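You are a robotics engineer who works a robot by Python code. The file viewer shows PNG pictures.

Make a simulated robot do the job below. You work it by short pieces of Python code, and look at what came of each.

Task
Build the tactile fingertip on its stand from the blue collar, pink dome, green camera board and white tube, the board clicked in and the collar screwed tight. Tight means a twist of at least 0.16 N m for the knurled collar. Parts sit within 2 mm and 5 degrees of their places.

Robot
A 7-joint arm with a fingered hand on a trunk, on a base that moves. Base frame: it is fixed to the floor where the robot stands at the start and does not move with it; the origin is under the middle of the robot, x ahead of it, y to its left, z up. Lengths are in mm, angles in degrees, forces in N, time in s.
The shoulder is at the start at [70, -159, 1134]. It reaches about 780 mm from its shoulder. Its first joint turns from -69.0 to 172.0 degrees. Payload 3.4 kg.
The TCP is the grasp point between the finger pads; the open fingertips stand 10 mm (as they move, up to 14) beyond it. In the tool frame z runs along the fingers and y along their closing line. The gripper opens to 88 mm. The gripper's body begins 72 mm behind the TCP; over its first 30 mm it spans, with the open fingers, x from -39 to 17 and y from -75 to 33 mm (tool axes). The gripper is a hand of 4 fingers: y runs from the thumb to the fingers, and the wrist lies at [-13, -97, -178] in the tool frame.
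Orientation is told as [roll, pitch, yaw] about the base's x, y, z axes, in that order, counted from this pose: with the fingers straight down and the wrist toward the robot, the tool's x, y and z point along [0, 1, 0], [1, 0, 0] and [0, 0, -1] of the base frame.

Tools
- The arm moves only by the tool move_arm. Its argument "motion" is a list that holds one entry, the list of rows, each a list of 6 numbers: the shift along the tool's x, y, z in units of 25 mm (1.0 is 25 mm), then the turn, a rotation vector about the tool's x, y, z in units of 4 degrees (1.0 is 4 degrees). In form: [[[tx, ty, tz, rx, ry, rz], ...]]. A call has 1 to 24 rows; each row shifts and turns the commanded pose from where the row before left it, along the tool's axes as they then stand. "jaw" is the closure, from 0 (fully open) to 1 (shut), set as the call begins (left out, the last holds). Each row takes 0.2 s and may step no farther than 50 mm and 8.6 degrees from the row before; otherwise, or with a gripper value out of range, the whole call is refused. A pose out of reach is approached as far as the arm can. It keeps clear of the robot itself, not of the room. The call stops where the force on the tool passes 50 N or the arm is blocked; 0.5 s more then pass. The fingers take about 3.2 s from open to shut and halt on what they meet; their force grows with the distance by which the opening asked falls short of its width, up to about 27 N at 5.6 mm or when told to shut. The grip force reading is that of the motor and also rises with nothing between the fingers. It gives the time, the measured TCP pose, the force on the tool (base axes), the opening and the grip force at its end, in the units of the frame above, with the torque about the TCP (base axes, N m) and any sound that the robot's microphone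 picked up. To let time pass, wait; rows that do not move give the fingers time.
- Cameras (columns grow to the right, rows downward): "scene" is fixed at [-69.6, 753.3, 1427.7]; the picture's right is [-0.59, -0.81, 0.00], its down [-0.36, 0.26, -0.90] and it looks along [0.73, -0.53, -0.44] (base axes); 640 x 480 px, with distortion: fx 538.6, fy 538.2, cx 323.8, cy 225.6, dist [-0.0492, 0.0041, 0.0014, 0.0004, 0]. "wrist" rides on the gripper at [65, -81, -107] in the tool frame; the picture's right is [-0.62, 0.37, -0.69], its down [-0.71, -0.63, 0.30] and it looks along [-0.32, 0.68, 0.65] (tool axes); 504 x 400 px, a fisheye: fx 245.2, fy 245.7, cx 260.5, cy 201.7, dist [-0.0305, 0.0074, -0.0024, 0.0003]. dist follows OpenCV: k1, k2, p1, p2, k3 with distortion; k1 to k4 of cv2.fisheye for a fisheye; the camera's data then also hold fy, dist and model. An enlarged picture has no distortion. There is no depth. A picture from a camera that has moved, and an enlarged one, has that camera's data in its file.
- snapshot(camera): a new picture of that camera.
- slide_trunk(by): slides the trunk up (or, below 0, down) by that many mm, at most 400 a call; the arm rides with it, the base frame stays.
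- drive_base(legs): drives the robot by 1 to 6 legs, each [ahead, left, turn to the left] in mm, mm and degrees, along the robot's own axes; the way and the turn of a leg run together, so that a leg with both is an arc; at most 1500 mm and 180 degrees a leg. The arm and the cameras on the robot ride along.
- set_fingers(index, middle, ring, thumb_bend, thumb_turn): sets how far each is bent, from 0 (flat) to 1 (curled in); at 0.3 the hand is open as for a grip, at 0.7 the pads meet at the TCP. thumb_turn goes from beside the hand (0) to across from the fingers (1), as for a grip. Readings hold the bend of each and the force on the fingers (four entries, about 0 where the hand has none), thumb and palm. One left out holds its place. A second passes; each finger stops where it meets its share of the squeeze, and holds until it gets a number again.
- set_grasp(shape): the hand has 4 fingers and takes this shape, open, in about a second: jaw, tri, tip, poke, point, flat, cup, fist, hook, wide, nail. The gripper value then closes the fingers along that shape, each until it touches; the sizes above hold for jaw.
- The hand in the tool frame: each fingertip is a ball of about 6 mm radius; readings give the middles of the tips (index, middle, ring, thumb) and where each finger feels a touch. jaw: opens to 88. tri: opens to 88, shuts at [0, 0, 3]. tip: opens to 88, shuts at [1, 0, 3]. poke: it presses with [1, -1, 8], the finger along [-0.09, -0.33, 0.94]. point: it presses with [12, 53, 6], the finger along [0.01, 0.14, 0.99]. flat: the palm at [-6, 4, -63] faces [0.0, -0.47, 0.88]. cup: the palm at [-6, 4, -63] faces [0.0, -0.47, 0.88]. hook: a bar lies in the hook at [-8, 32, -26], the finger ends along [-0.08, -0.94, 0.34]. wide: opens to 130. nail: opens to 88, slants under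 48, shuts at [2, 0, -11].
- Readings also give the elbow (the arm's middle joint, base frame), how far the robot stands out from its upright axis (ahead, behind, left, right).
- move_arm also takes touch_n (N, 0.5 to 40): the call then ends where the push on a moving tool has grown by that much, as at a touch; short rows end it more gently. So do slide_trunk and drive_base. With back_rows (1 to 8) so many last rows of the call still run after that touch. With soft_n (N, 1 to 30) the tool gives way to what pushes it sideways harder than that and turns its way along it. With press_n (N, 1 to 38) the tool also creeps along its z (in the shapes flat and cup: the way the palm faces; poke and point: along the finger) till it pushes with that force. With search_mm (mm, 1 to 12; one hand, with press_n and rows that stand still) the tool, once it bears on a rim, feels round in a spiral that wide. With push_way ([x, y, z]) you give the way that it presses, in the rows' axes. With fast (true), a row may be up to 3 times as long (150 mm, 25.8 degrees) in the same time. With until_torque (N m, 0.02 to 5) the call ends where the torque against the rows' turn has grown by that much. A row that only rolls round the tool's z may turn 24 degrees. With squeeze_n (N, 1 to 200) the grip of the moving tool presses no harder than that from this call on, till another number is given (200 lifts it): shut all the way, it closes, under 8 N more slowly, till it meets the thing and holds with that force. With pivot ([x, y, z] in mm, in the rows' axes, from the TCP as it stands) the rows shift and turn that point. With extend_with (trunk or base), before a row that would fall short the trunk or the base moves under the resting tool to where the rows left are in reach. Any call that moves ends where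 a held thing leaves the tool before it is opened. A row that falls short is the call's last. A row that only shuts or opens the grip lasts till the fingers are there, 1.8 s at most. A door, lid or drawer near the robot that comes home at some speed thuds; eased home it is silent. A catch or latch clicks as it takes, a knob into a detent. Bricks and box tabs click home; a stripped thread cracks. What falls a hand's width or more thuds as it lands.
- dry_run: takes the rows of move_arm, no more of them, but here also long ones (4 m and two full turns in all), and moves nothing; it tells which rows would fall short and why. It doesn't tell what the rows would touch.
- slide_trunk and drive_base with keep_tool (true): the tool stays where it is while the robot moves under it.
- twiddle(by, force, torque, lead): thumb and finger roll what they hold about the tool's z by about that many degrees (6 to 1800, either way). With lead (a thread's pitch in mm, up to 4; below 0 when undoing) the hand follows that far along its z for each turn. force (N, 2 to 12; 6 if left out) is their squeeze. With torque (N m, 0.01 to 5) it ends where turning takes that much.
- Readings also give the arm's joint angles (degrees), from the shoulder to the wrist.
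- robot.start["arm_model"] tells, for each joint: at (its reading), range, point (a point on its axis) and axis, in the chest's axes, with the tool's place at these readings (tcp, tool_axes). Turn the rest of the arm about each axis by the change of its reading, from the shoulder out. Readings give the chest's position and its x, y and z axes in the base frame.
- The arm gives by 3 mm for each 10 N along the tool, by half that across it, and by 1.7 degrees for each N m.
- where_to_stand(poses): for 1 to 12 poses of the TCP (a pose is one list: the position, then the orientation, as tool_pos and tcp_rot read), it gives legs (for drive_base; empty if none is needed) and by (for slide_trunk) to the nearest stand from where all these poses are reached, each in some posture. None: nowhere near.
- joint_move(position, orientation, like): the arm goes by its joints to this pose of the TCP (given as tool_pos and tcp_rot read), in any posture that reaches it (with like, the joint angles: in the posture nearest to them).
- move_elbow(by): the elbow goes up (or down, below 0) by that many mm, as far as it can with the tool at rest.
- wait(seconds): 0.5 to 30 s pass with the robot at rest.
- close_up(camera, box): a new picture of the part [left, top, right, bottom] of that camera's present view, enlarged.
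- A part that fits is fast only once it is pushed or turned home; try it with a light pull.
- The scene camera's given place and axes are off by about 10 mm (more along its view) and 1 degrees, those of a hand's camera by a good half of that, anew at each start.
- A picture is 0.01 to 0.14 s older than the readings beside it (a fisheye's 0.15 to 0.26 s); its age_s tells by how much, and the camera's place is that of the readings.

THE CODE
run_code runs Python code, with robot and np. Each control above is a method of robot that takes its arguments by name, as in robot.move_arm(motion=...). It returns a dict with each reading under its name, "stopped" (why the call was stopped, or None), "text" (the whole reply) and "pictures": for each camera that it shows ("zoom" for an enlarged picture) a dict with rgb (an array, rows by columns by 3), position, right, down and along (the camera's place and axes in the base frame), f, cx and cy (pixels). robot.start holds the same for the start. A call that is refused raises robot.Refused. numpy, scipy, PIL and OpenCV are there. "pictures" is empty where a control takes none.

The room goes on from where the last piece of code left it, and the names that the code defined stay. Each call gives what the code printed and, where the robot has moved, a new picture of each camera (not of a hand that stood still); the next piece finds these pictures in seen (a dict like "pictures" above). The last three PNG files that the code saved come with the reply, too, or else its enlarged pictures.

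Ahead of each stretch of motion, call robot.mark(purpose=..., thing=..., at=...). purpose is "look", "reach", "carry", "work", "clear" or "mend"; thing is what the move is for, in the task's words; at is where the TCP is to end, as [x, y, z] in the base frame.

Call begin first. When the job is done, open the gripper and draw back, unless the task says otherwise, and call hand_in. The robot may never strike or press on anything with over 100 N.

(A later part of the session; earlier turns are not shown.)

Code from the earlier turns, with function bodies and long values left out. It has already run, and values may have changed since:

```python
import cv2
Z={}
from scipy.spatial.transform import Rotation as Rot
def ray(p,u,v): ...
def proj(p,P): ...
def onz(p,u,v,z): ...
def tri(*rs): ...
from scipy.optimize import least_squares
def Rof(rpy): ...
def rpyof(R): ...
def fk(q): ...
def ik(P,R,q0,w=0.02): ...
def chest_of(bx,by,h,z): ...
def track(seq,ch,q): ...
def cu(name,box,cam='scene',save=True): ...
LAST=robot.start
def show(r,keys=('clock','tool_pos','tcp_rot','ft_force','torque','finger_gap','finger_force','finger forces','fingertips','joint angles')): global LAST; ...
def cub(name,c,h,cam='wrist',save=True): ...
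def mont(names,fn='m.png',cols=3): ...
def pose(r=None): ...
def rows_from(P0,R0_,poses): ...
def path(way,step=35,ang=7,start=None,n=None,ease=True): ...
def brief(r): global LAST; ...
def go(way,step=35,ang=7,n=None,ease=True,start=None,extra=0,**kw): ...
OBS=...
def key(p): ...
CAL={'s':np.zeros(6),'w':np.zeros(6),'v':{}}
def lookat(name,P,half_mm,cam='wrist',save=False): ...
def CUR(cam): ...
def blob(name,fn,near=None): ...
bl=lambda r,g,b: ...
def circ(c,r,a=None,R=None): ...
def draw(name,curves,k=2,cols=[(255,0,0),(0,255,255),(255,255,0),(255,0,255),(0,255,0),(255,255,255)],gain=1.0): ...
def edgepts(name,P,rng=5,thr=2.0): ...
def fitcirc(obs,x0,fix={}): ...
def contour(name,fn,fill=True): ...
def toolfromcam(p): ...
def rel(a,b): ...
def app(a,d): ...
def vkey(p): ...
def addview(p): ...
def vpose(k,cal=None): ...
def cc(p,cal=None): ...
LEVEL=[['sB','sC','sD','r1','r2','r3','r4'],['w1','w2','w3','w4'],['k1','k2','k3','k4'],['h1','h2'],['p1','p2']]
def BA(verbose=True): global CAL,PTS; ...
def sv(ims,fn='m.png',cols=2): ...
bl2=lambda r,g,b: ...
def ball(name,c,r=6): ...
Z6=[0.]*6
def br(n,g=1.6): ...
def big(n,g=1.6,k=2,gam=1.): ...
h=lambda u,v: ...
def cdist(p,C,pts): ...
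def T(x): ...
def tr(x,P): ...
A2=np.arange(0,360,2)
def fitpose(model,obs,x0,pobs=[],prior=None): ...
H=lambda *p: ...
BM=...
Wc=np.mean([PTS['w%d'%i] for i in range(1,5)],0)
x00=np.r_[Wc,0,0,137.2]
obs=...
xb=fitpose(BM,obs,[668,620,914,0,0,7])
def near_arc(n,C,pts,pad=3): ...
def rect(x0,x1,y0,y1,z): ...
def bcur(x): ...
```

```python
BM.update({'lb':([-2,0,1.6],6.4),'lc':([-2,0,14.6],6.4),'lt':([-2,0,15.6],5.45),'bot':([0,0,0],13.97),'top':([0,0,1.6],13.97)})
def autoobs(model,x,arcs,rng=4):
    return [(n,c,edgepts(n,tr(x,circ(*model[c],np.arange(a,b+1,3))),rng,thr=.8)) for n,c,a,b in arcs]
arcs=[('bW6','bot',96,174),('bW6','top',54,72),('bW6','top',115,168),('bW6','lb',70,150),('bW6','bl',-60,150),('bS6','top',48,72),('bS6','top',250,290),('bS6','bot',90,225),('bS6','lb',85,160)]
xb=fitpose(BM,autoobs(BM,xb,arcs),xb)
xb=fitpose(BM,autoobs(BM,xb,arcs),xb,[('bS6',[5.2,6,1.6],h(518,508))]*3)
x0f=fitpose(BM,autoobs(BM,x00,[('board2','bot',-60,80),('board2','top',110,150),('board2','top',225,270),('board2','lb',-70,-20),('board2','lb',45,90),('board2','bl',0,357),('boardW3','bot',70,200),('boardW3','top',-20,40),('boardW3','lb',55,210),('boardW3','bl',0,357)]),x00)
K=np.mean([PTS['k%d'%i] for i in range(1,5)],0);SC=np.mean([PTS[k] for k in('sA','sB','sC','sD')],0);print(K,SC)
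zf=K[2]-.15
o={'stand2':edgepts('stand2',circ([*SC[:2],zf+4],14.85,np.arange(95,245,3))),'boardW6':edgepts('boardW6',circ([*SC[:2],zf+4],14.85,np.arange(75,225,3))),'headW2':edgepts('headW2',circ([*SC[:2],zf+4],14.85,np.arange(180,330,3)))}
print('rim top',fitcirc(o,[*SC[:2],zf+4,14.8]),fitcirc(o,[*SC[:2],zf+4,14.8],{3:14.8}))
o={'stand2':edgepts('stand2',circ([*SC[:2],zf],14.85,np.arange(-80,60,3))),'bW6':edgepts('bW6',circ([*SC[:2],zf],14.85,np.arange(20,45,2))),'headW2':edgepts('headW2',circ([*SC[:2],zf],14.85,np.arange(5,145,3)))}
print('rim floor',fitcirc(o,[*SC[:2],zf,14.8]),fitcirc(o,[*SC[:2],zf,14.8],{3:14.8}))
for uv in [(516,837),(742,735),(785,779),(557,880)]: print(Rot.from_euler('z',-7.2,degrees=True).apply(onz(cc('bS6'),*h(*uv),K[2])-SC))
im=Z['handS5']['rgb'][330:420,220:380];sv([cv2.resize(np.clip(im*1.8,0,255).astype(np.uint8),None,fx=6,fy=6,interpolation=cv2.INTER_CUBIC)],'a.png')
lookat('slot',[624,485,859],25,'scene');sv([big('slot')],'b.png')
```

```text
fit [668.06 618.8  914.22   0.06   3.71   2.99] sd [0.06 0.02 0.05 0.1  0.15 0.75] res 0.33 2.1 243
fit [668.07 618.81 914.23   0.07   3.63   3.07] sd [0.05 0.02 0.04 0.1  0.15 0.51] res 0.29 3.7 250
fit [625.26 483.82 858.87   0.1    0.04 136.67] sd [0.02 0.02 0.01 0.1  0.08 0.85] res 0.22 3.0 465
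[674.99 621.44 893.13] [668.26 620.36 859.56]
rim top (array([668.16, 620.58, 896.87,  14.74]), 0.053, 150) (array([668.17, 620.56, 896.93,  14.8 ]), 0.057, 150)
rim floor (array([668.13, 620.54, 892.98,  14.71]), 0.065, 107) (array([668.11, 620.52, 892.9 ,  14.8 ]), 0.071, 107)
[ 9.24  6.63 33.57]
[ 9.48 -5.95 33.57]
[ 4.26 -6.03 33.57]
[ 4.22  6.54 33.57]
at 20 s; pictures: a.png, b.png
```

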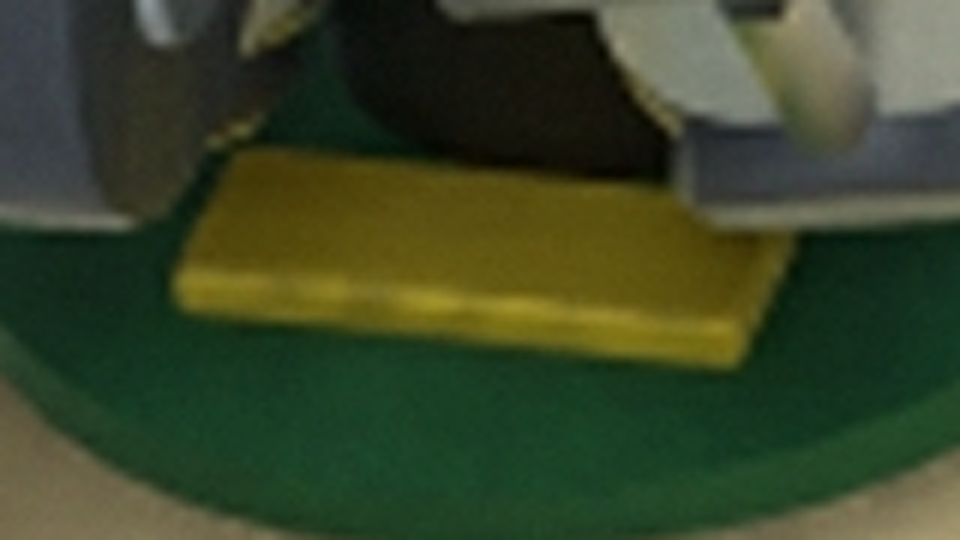

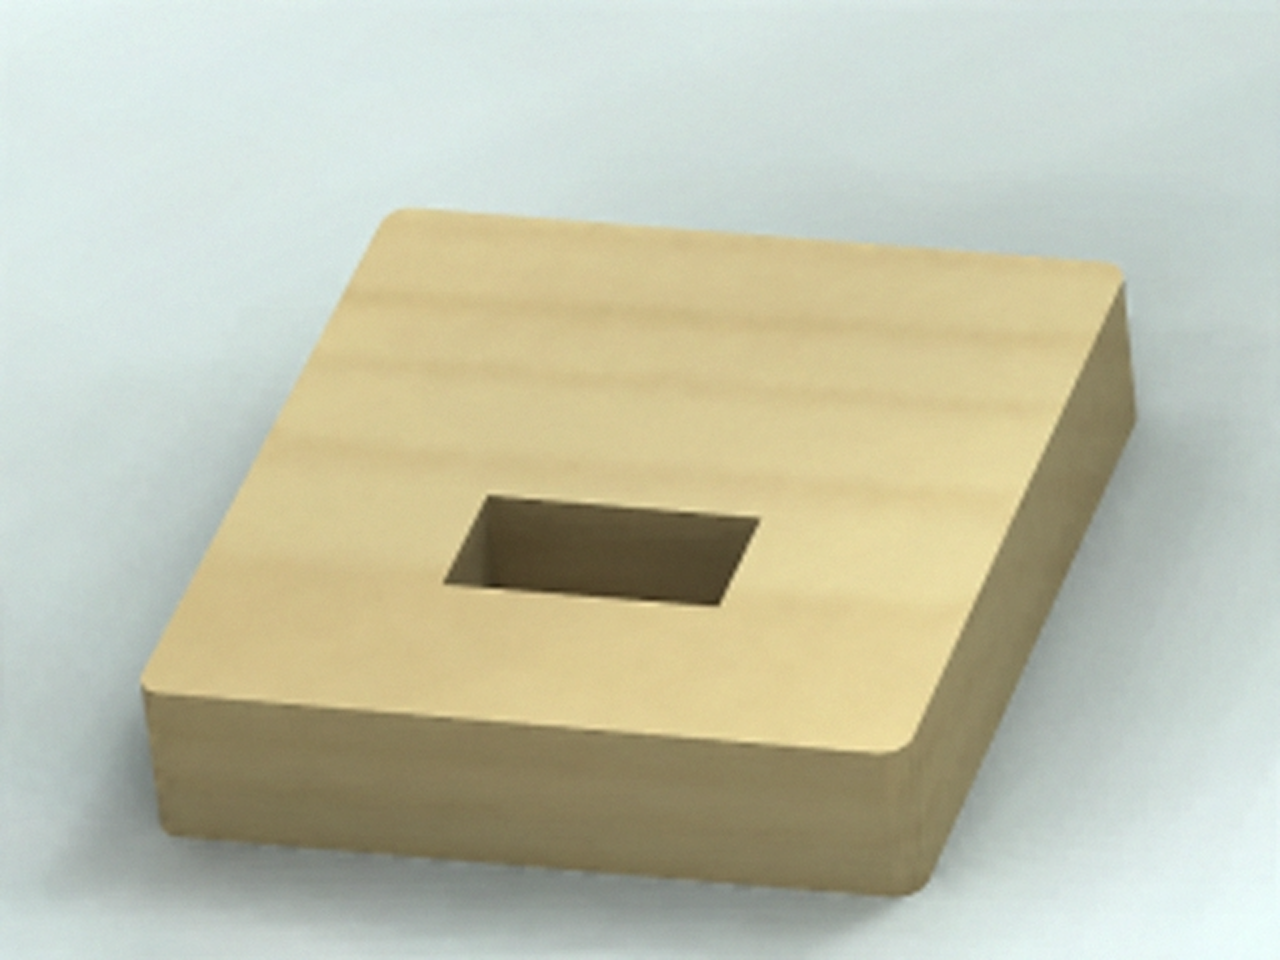

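```python
SCX=np.array([668.15,620.55,892.95])
def place(view,xobj,xgoal):
    P,R=vpose(view);t,Ro=T(xobj);tg,Rg=T(np.array(xgoal,float));D=Rg@Ro.T
    return (P,R),np.r_[tg+D@(P-t),rpyof(D@R)]
st,g=place('bW6',xb,[*SCX[:2],900,0,0,6.8]);print(g)
r=go([g],start=st,n=4)
cub('standW7',(180,252),90,save=False);cub('bW7',(236,240),30,save=False);lookat('bS7',[668,620,903],26,'scene')
xg=np.array([*SCX[:2],900,0,0,6.8])
rim=[circ(SCX+[0,0,3.95],14.75),circ(SCX+[0,0,0],17.1)]
sv([draw('bW7',bcur(xg)+rim,gain=2.2)],'a.png');sv([draw('bS7',bcur(xg)+rim,gain=2.2)],'b.png');sv([big('standW7')],'c.png')
```

```text
[663.01 620.21 913.21   0.11  -3.83  10.74]
clock: 21.7 | tool_pos: [661.9, 620.3, 914.6] | tcp_rot: [-0.1, -3.8, 10.5] | ft_force: [-0.2, 0.0, -0.5] | torque: [0.01, 0.01, 0.0] | finger_gap: 7.0 | finger_force: 13.6 | finger forces: [8.4, 7.7, 0.1, 0.1, 12.5, 0.0] | fingertips: [[5.7, 10.4, 3.4], [-8.3, 8.9, 3.8], [-21.1, -3.8, -56.2], [-1.9, -6.9, 1.8]] | touch: [[4.0, 7.4, 3.5], [-6.2, 8.1, 3.5], -, [-0.8, -3.2, 2.6]] | joint angles: [133.7, -7.2, 38.4, 107.9, 75.1, 42.9, -56.6] | joints allow a turn about the tool's z of: [310.0, -220.0]
at 22 s; pictures: scene, wrist, a.png, b.png, c.png
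```

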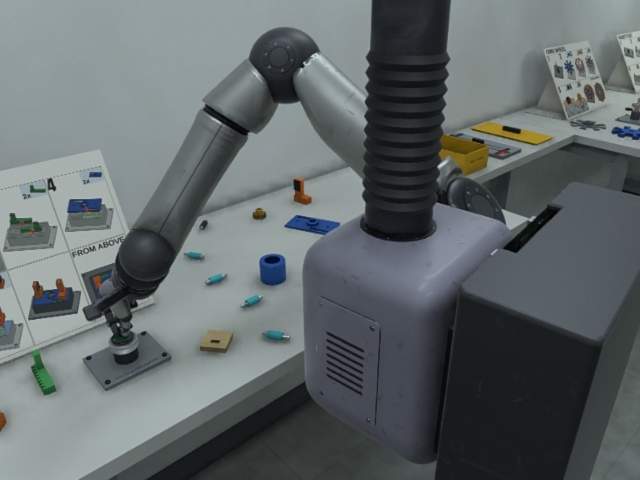

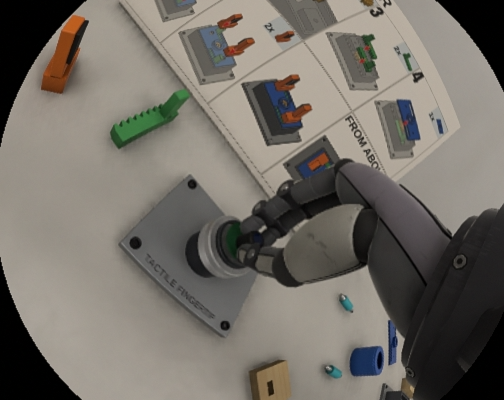

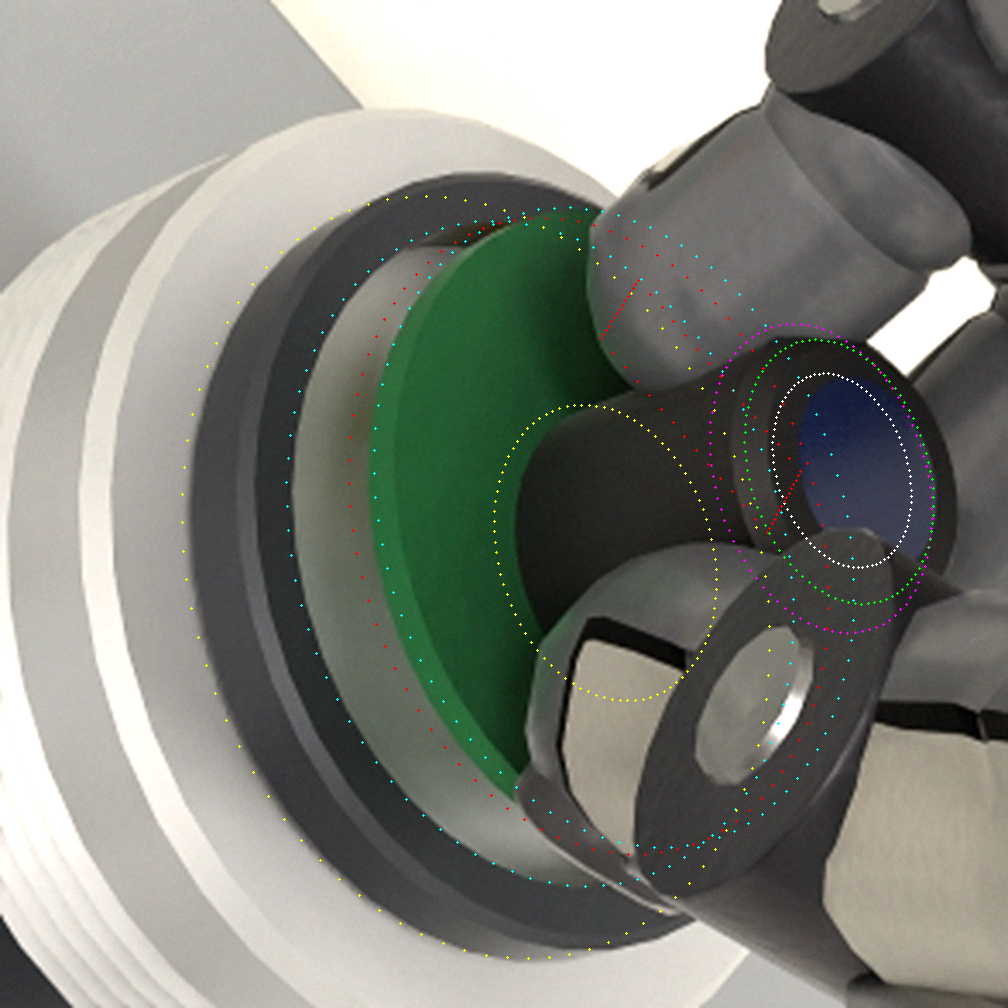

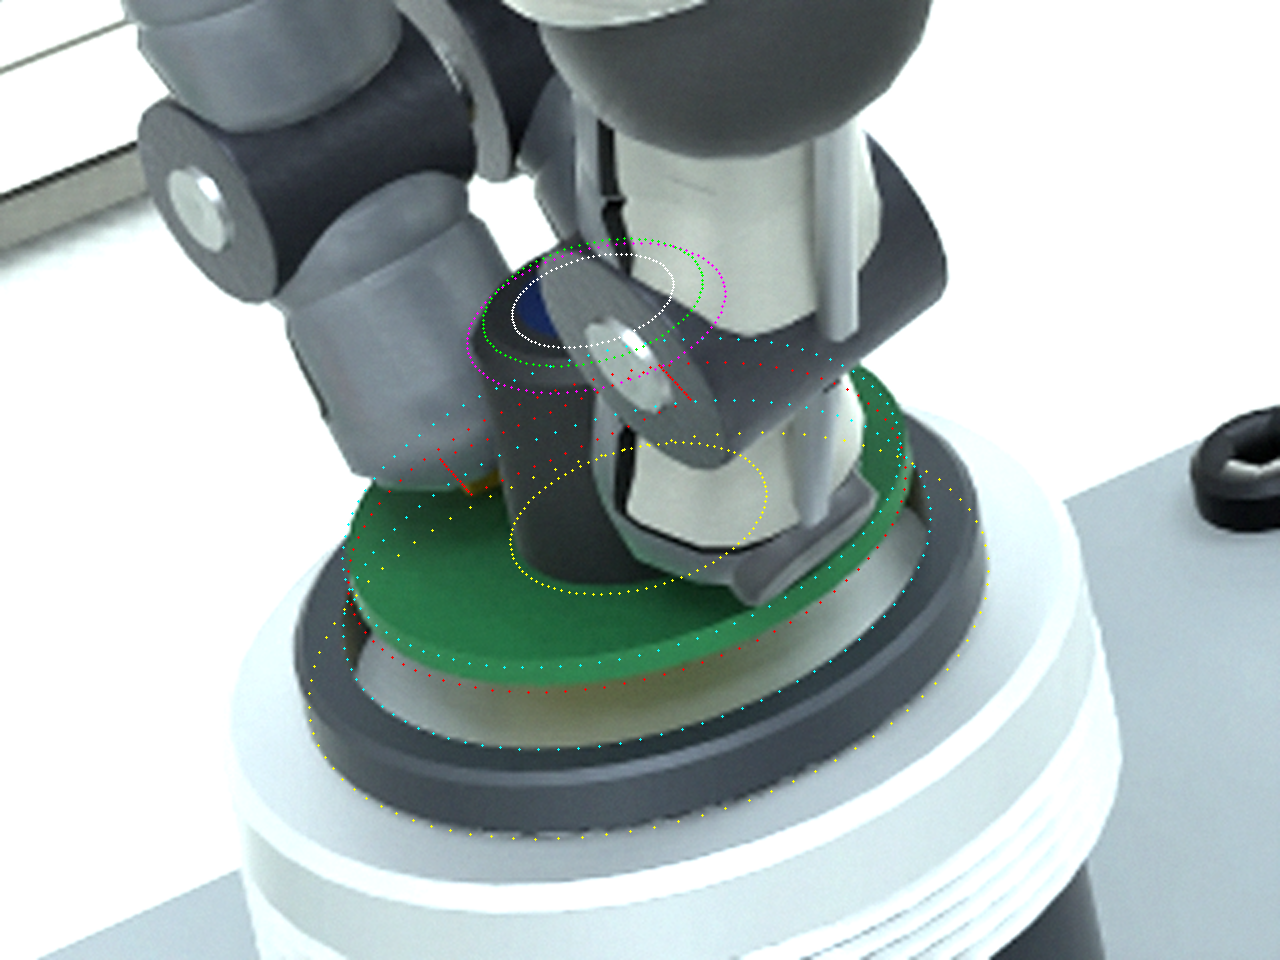

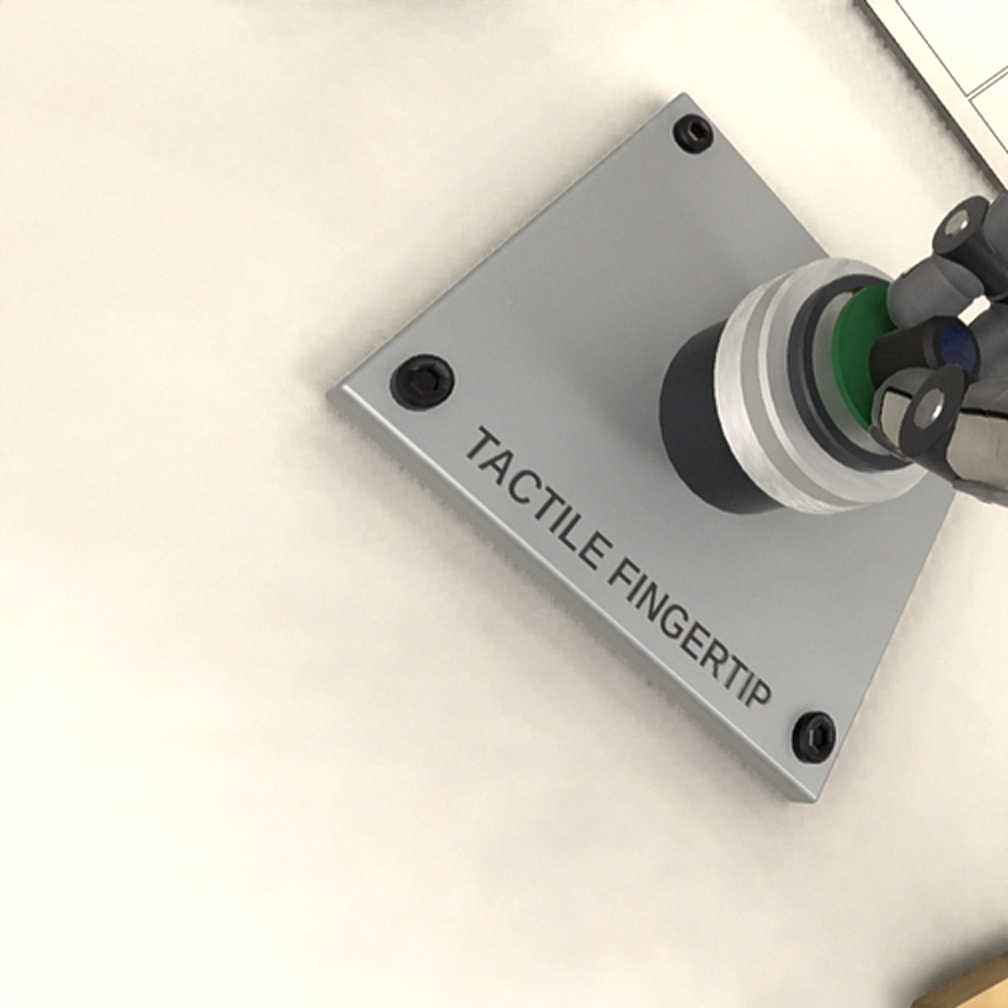

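```python
def localize(pobs,cobs=[]):
    k=addview(Z[(pobs+cobs)[0][0]])
    def f(v):
        cal={'s':CAL['s'],'w':CAL['w'],'v':{k:v}}
        r=[v/([.8]*3+[.07]*3)]+[proj(cc(n,cal),P)[0]-uv for n,P,uv in pobs]+[cdist(cc(n,cal),C,pp)/2 for n,C,pp in cobs]
        return np.concatenate(r)
    s=least_squares(f,CAL['v'].get(k,np.zeros(6)),loss='soft_l1');CAL['v'][k]=s.x;print('loc',s.x,vpose(k)[0],rpyof(vpose(k)[1]),s.fun[6:6+2*len(pobs)],np.median(abs(s.fun)))
po=[('standW7',PTS['sA'],h(698,132)),('standW7',PTS['sD'],h(426,380)),('standW7',PTS['sC'],h(819,738))]
localize(po)
localize(po,[('bW7',circ(SCX+[0,0,3.95],14.75,A2),edgepts('bW7',circ(SCX+[0,0,3.95],14.75,np.arange(80,195,3))))])
def carried(x,v1,v2):
    P,R=app(vpose(v2),rel(vpose(v1),T(x)));return np.r_[P,Rot.from_matrix(R).as_euler('xyz',degrees=True)]
x7=carried(xb,'bW6','bW7');print(x7)
arcs7=[('bW7','bot',96,174),('bW7','top',54,72),('bW7','top',115,168),('bW7','lb',70,150),('bW7','bl',-60,150),('bS7','top',48,72),('bS7','top',250,290),('bS7','bot',90,160),('bS7','bot',185,225),('bS7','lb',85,150)]
x7=fitpose(BM,autoobs(BM,x7,arcs7),x7)
```

```text
loc [ 0.16  0.01 -0.23 -0.    0.    0.01] [662.8  620.13 914.33] [-0.16 -3.78 10.52] [-0.19  0.36 -0.05  0.02  0.16 -0.33] 0.12155438174017008
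loc [ 0.19  0.1  -0.46 -0.01 -0.    0.01] [662.83 620.22 914.09] [-0.17 -3.79 10.52] [ 0.19  0.34  0.35  0.11  0.64 -0.1 ] 0.0957869428393725
[667.97 620.47 900.88  -0.28   0.03   6.56]
fit [668.43 620.27 900.16   0.39   0.68  12.07] sd [0.06 0.02 0.04 0.11 0.17 0.75] res 0.61 6.7 219
at 22 s; pictures: none, as the robot has not moved
```

```python
def vrow(d,R=None):
    R=pose()[1] if R is None else R
    return [float(a) for a in R.T@np.array(d,float)/25]+[0.,0.,0.]
r=robot.move_arm(motion=[[vrow([0.05,.12,-2])]+[vrow([0,0,-1.2])]*6],touch_n=4);brief(r)
cub('bW8',(236,240),30,save=False);lookat('bS8',[668,620,903],26,'scene')
xg=np.array([*SCX,0,0,6.8])
sv([draw('bW8',bcur(xg)+rim,gain=2.2)],'a.png');sv([draw('bS8',bcur(xg)+rim,gain=2.2)],'b.png')
```

```text
clock: 23.9 | tool_pos: [662.8, 620.1, 908.1] | tcp_rot: [-0.1, -3.7, 10.5] | ft_force: [-0.8, 0.9, 0.7] | torque: [0.02, -0.02, -0.03] | finger_gap: 7.0 | finger_force: 14.1 | finger forces: [8.1, 6.5, 0.0, 0.0, 21.5, 0.1] | fingertips: [[5.7, 10.4, 3.4], [-8.3, 8.9, 3.8], [-21.1, -3.8, -56.2], [-1.9, -6.9, 1.8]] | touch: [[3.7, 7.3, 3.4], [-5.9, 7.3, 4.2], -, [-1.5, -5.1, 3.3]] | joint angles: [132.6, -7.7, 37.9, 107.5, 73.9, 42.8, -55.4] | joints allow a turn about the tool's z of: [310.0, -220.0] | heard: snap | stopped in row 7: the force on the tool changed by as much as was asked; the commanded pose now lies on the row's line, as far along as the tool got
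at 24 s; pictures: scene, wrist, a.png, b.png
```

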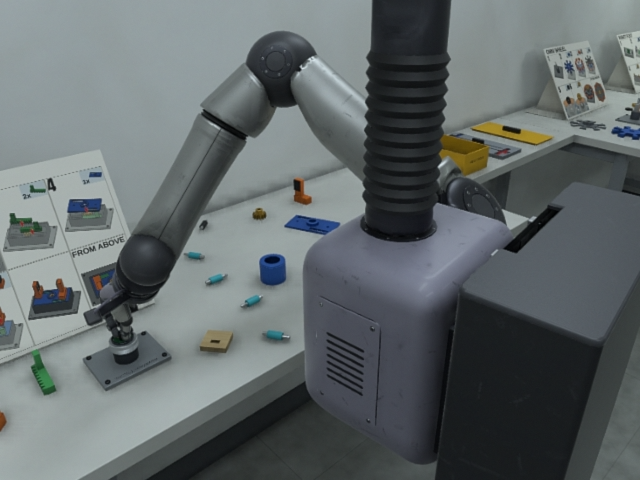

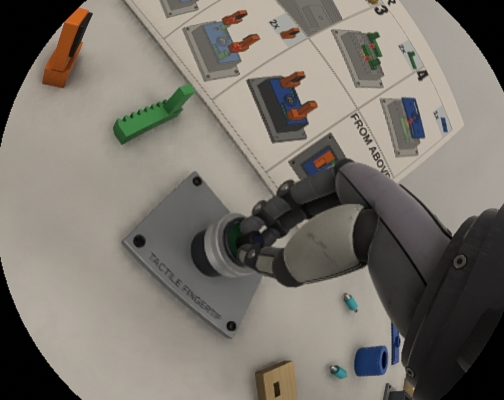

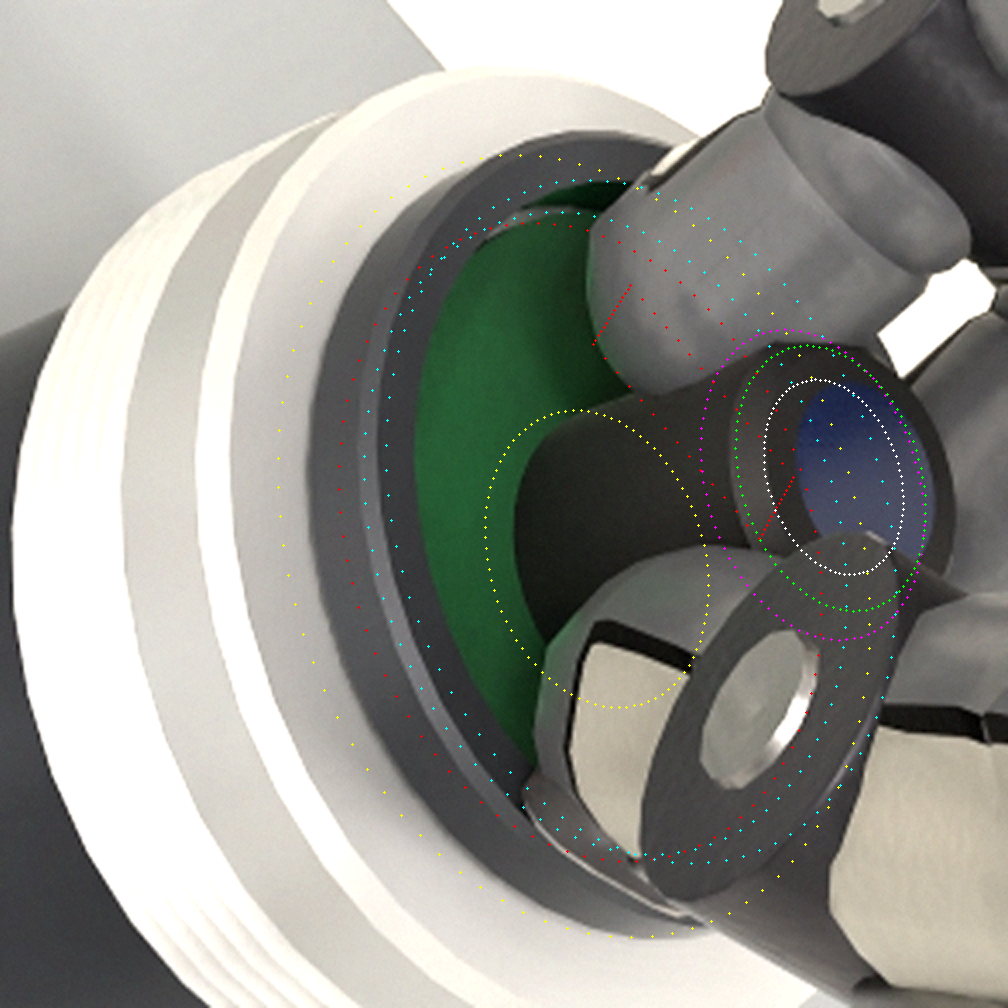

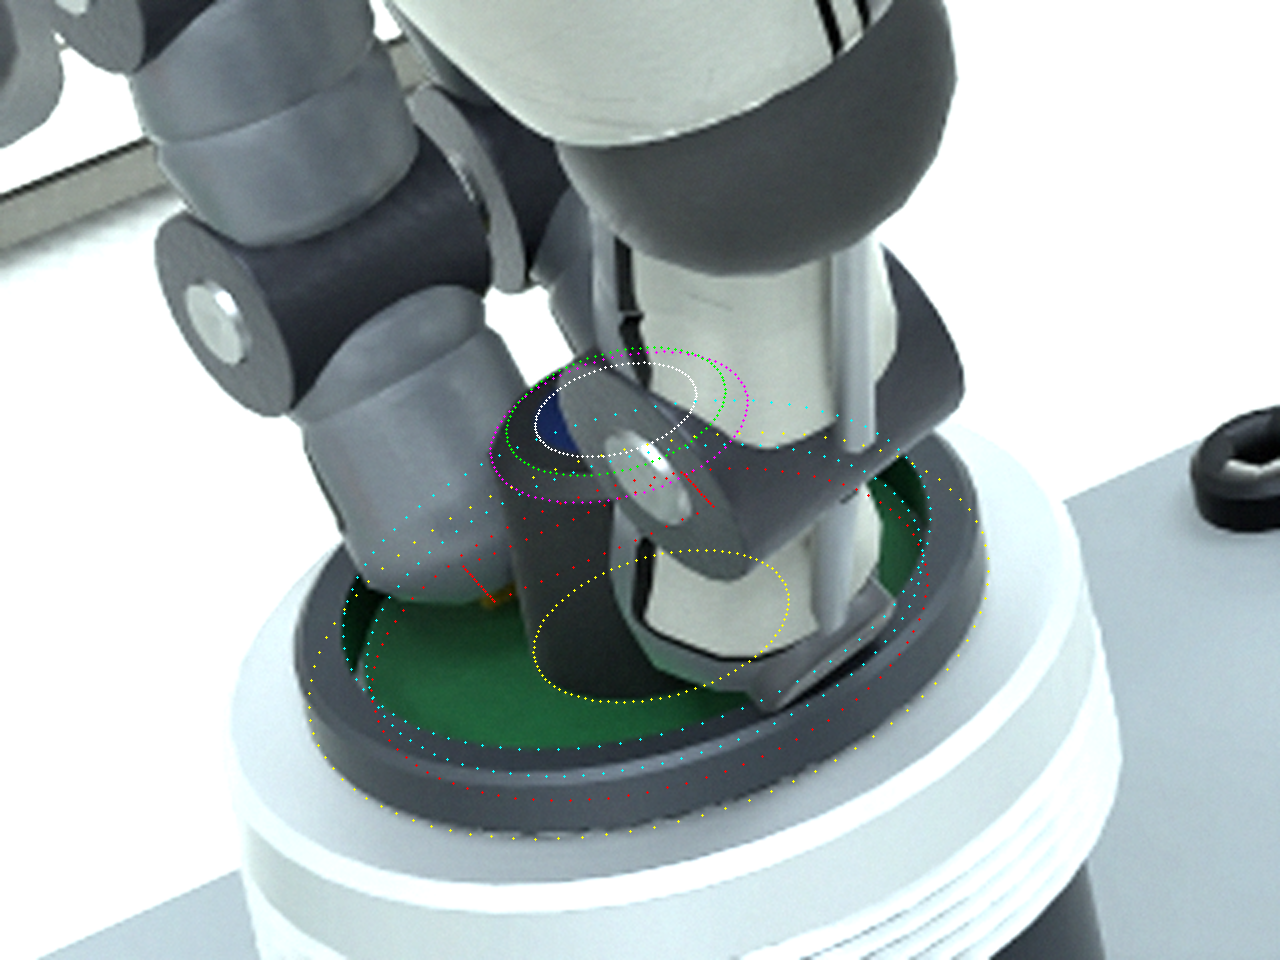

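```python
robot.mark(purpose='work',thing='green camera board',at=[663,620,908])
r=robot.move_arm(motion=[[vrow([0,0,.6]),vrow([0,0,.6]),Z6,Z6,Z6]]);brief(r)
lookat('bS9',[668,620,903],26,'scene')
sv([draw('bS9',bcur(xg)+rim,gain=2.2)],'b.png')
```

```text
clock: 25.6 | tool_pos: [662.6, 619.7, 908.3] | tcp_rot: [-0.1, -3.7, 10.4] | ft_force: [0.7, 0.2, -2.1] | mean force: [-0.08, 0.41, -1.23] | torque: [0.02, -0.02, -0.01] | finger_gap: 6.3 | finger_force: 13.4 | finger forces: [6.4, 5.7, 0.0, 0.0, 18.2, 0.1] | fingertips: [[7.3, 8.5, 3.6], [-8.3, 8.9, 3.8], [-21.1, -3.8, -56.2], [-1.9, -6.9, 1.8]] | touch: [[5.3, 6.5, 3.0], [-4.4, 6.8, 3.3], -, [-0.8, -5.1, 3.3]] | joint angles: [132.8, -7.7, 38.0, 107.8, 73.9, 42.9, -55.3] | joints allow a turn about the tool's z of: [310.0, -220.0]
at 26 s; pictures: scene, wrist, b.png
```

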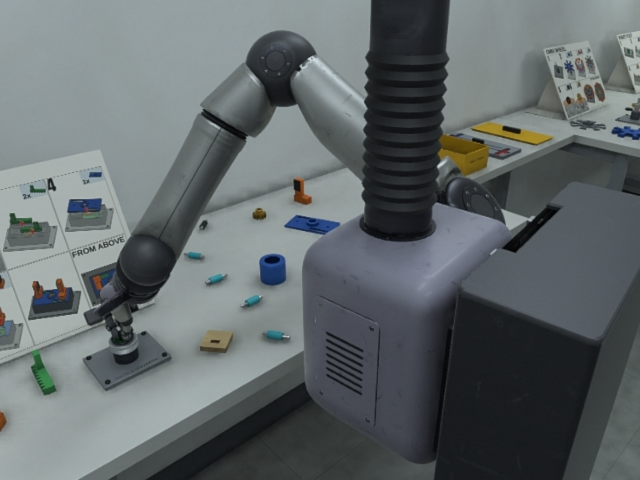

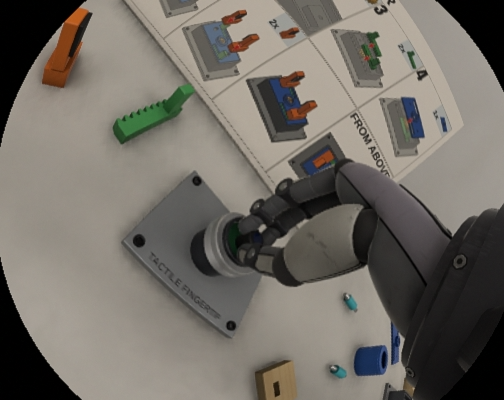

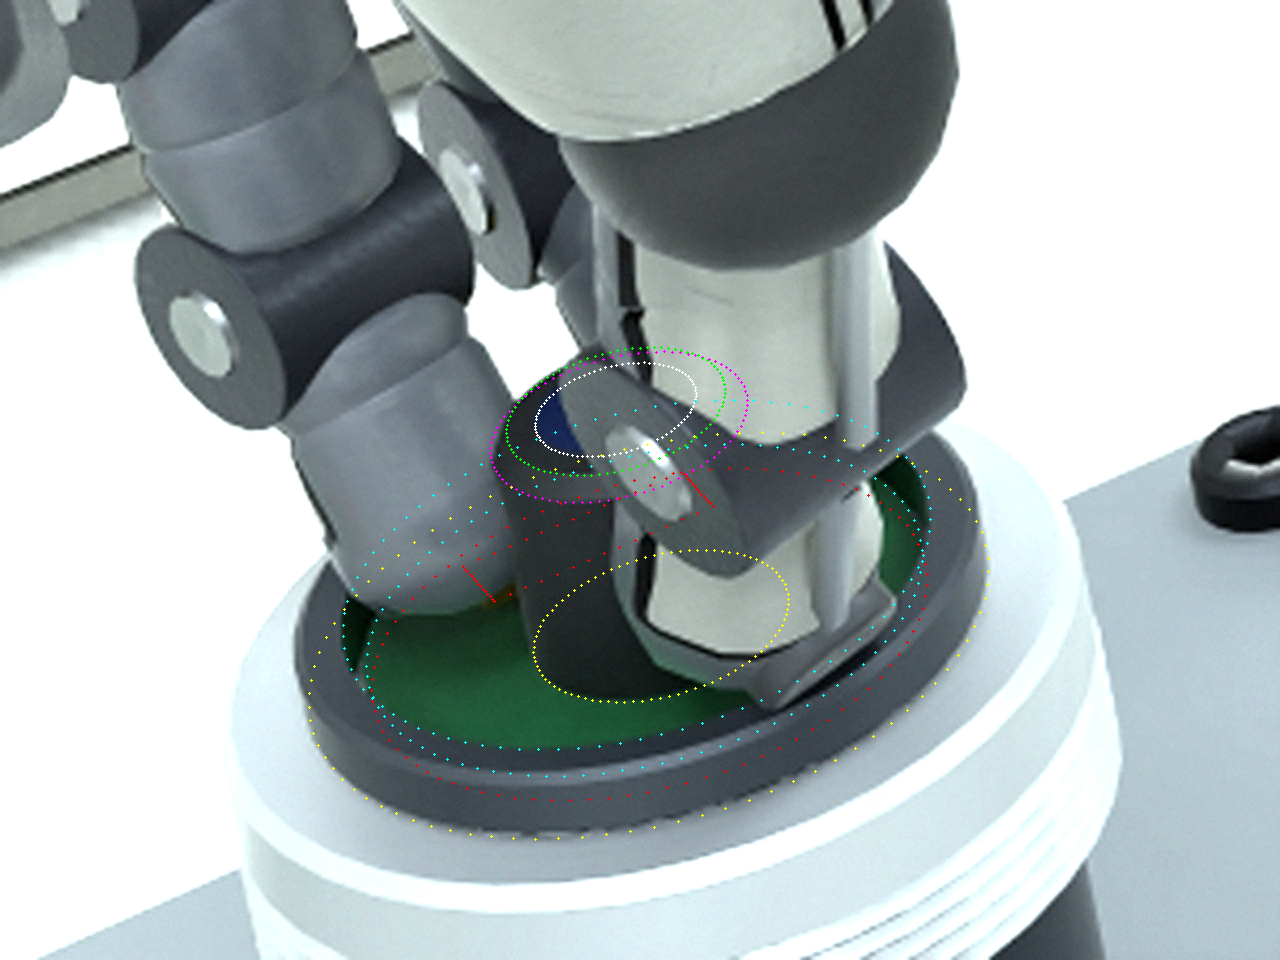

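```python
TC=PTS['tube'];CC=PTS['collar'];DC=PTS['dome']
def fc(names,c,r,arc=(0,357),rng=6,fix={}):
    x=np.r_[c,r]
    for it in range(2):
        o={n:edgepts(n,circ(x[:3],x[3],np.arange(arc[0],arc[1],3)),rng if it==0 else 3,thr=.8) for n in names}
        res=fitcirc(o,x,fix);x=res[0]
    print(names,res);return x
a=fc(['tube','tubeW1'],TC,12.5);b=fc(['collar','collarW1'],CC,15.5)
ZT=848.9
sv([draw('tube',[circ(a[:3],a[3]),circ(a[:3],20.5),circ([*a[:2],ZT],20.5)],gain=1.2)],'a.png')
sv([draw('collar',[circ(b[:3],b[3]),circ(b[:3],24.5),circ([*b[:2],ZT],25.5)],gain=1.5)],'b.png')
sv([draw('dome',[circ(DC,20.5),circ(DC-[0,0,3],20.5),circ(DC,15),circ([*DC[:2],ZT],12),ball('dome',DC+[0,0,10],15)],gain=1.5)],'c.png')
```

```text
['tube', 'tubeW1'] (array([647.3 , 145.56, 875.  ,  12.86]), 0.087, 238)
['collar', 'collarW1'] (array([747.67, 302.58, 892.02,  15.68]), 0.048, 196)
at 26 s; pictures: a.png, b.png, c.png
```

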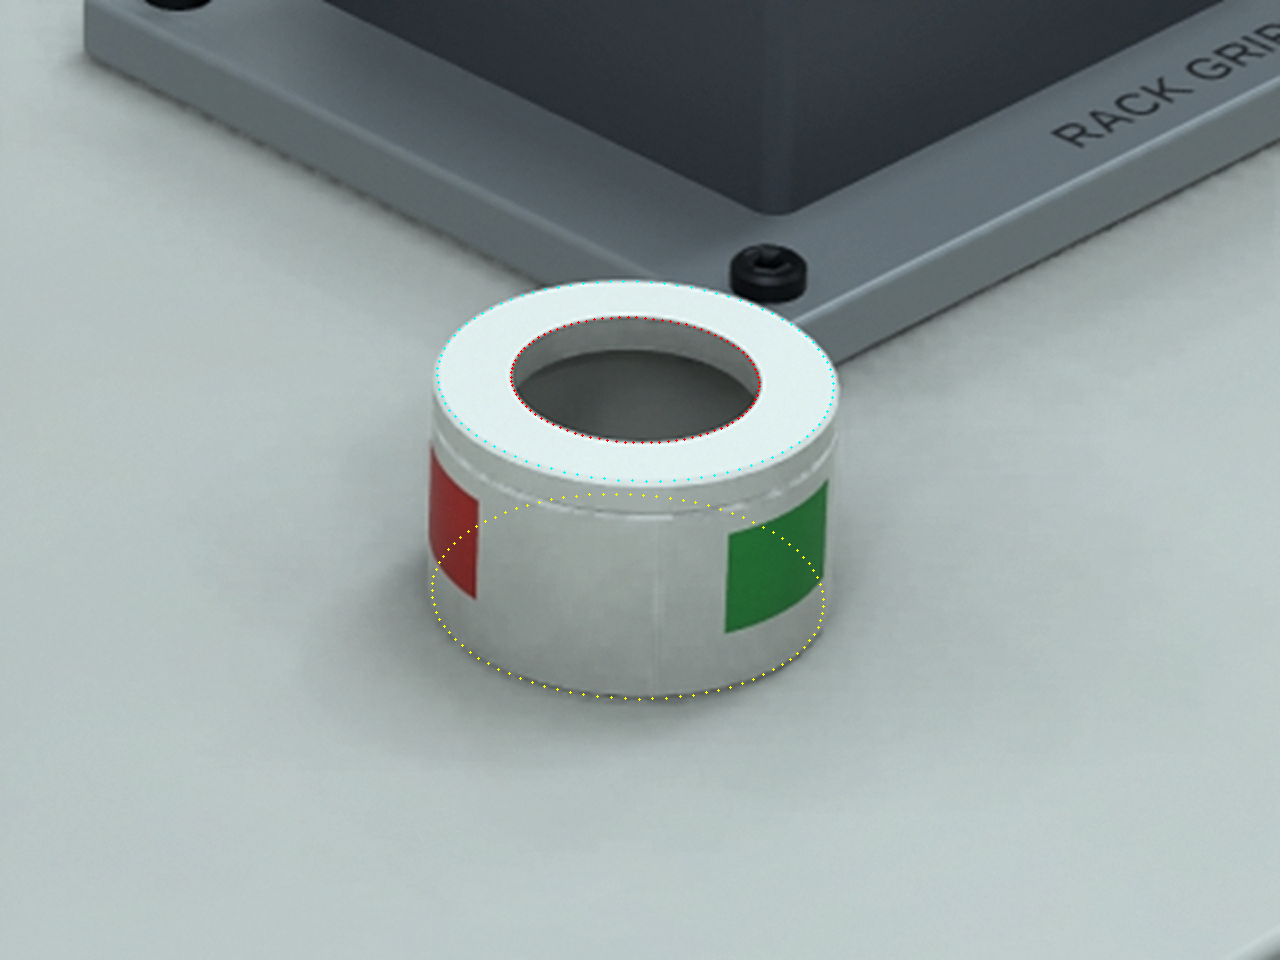

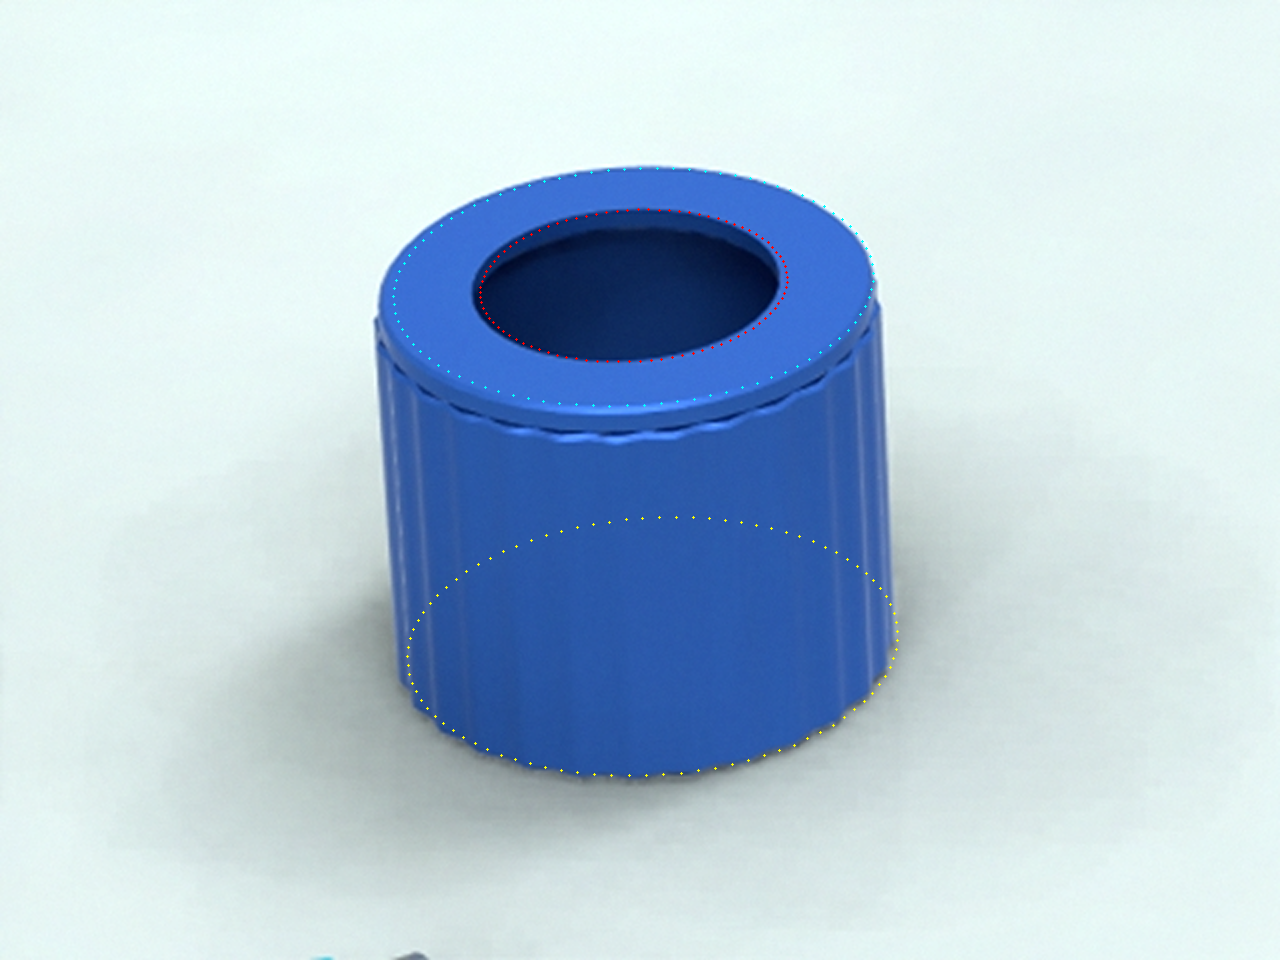

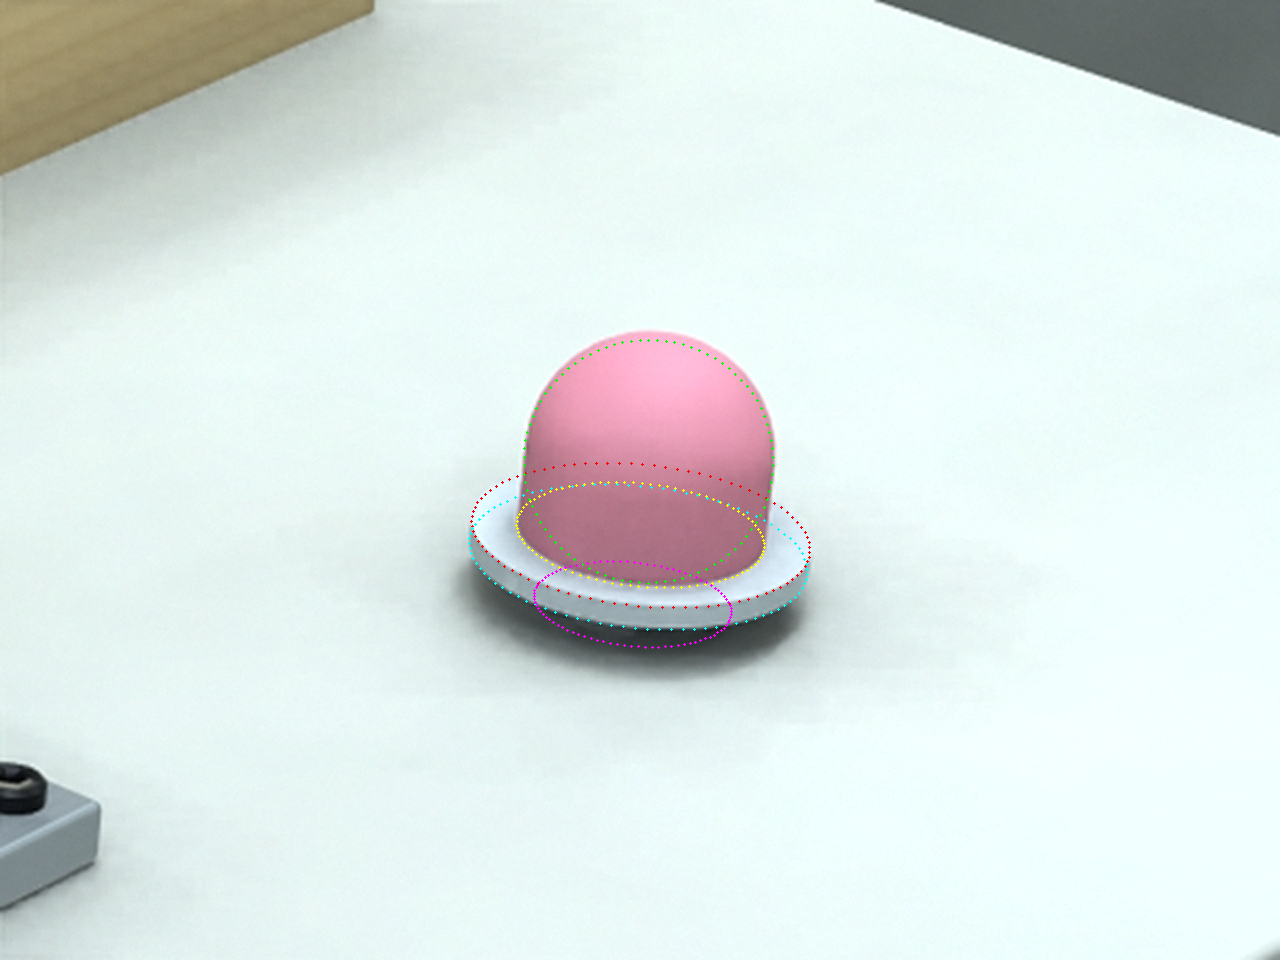

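```python
robot.mark(purpose='clear',thing='green camera board',at=[663,620,935])
r=robot.move_arm(motion=[[Z6]],jaw=0.8);brief(r)
P,R=pose()
way=[[P[0],P[1],950,0,-3,11],[650,170,950,40],[647.3,145.5,935,40],[647.3,145.5,905,40]]
print(robot.dry_run(motion=[path(way,step=32)])['text'])
lookat('bS10',[668,620,903],26,'scene')
sv([draw('bS10',bcur(xg)+rim,gain=2.2)],'b.png')
```

```text
clock: 27.0 | tool_pos: [660.5, 619.8, 908.6] | tcp_rot: [-0.1, -3.8, 10.5] | ft_force: [-0.7, -0.3, 0.2] | mean force: [0.66, 0.3, -0.83] | torque: [-0.03, -0.01, 0.0] | finger_gap: 16.2 | finger_force: 0.1 | finger forces: [0.0, 0.1, 0.0, 0.0, 0.1, 0.0] | fingertips: [[6.9, 13.9, 2.6], [-7.2, 14.4, 3.4], [-21.3, -7.2, -47.2], [0.2, -14.9, 2.9]] | joint angles: [133.0, -7.6, 38.1, 107.9, 74.0, 42.9, -55.4] | joints allow a turn about the tool's z of: [310.0, -220.0]
would fall short: row 15, 16, 17, 18, 19 (row 15: joint 7 at its end (1 is at the shoulder); short by 10.0 mm and 1.0 degrees; another posture of the arm reaches the last pose; with extend_with the robot looks for a place from which the rows are in reach)
fingertips at the last pose, as now bent (base frame): [[657.0, 160.0, 902.0], [666.0, 149.0, 902.0], [660.0, 126.0, 953.0], [640.0, 136.0, 902.0]]
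at 27 s; pictures: scene, wrist, b.png
```

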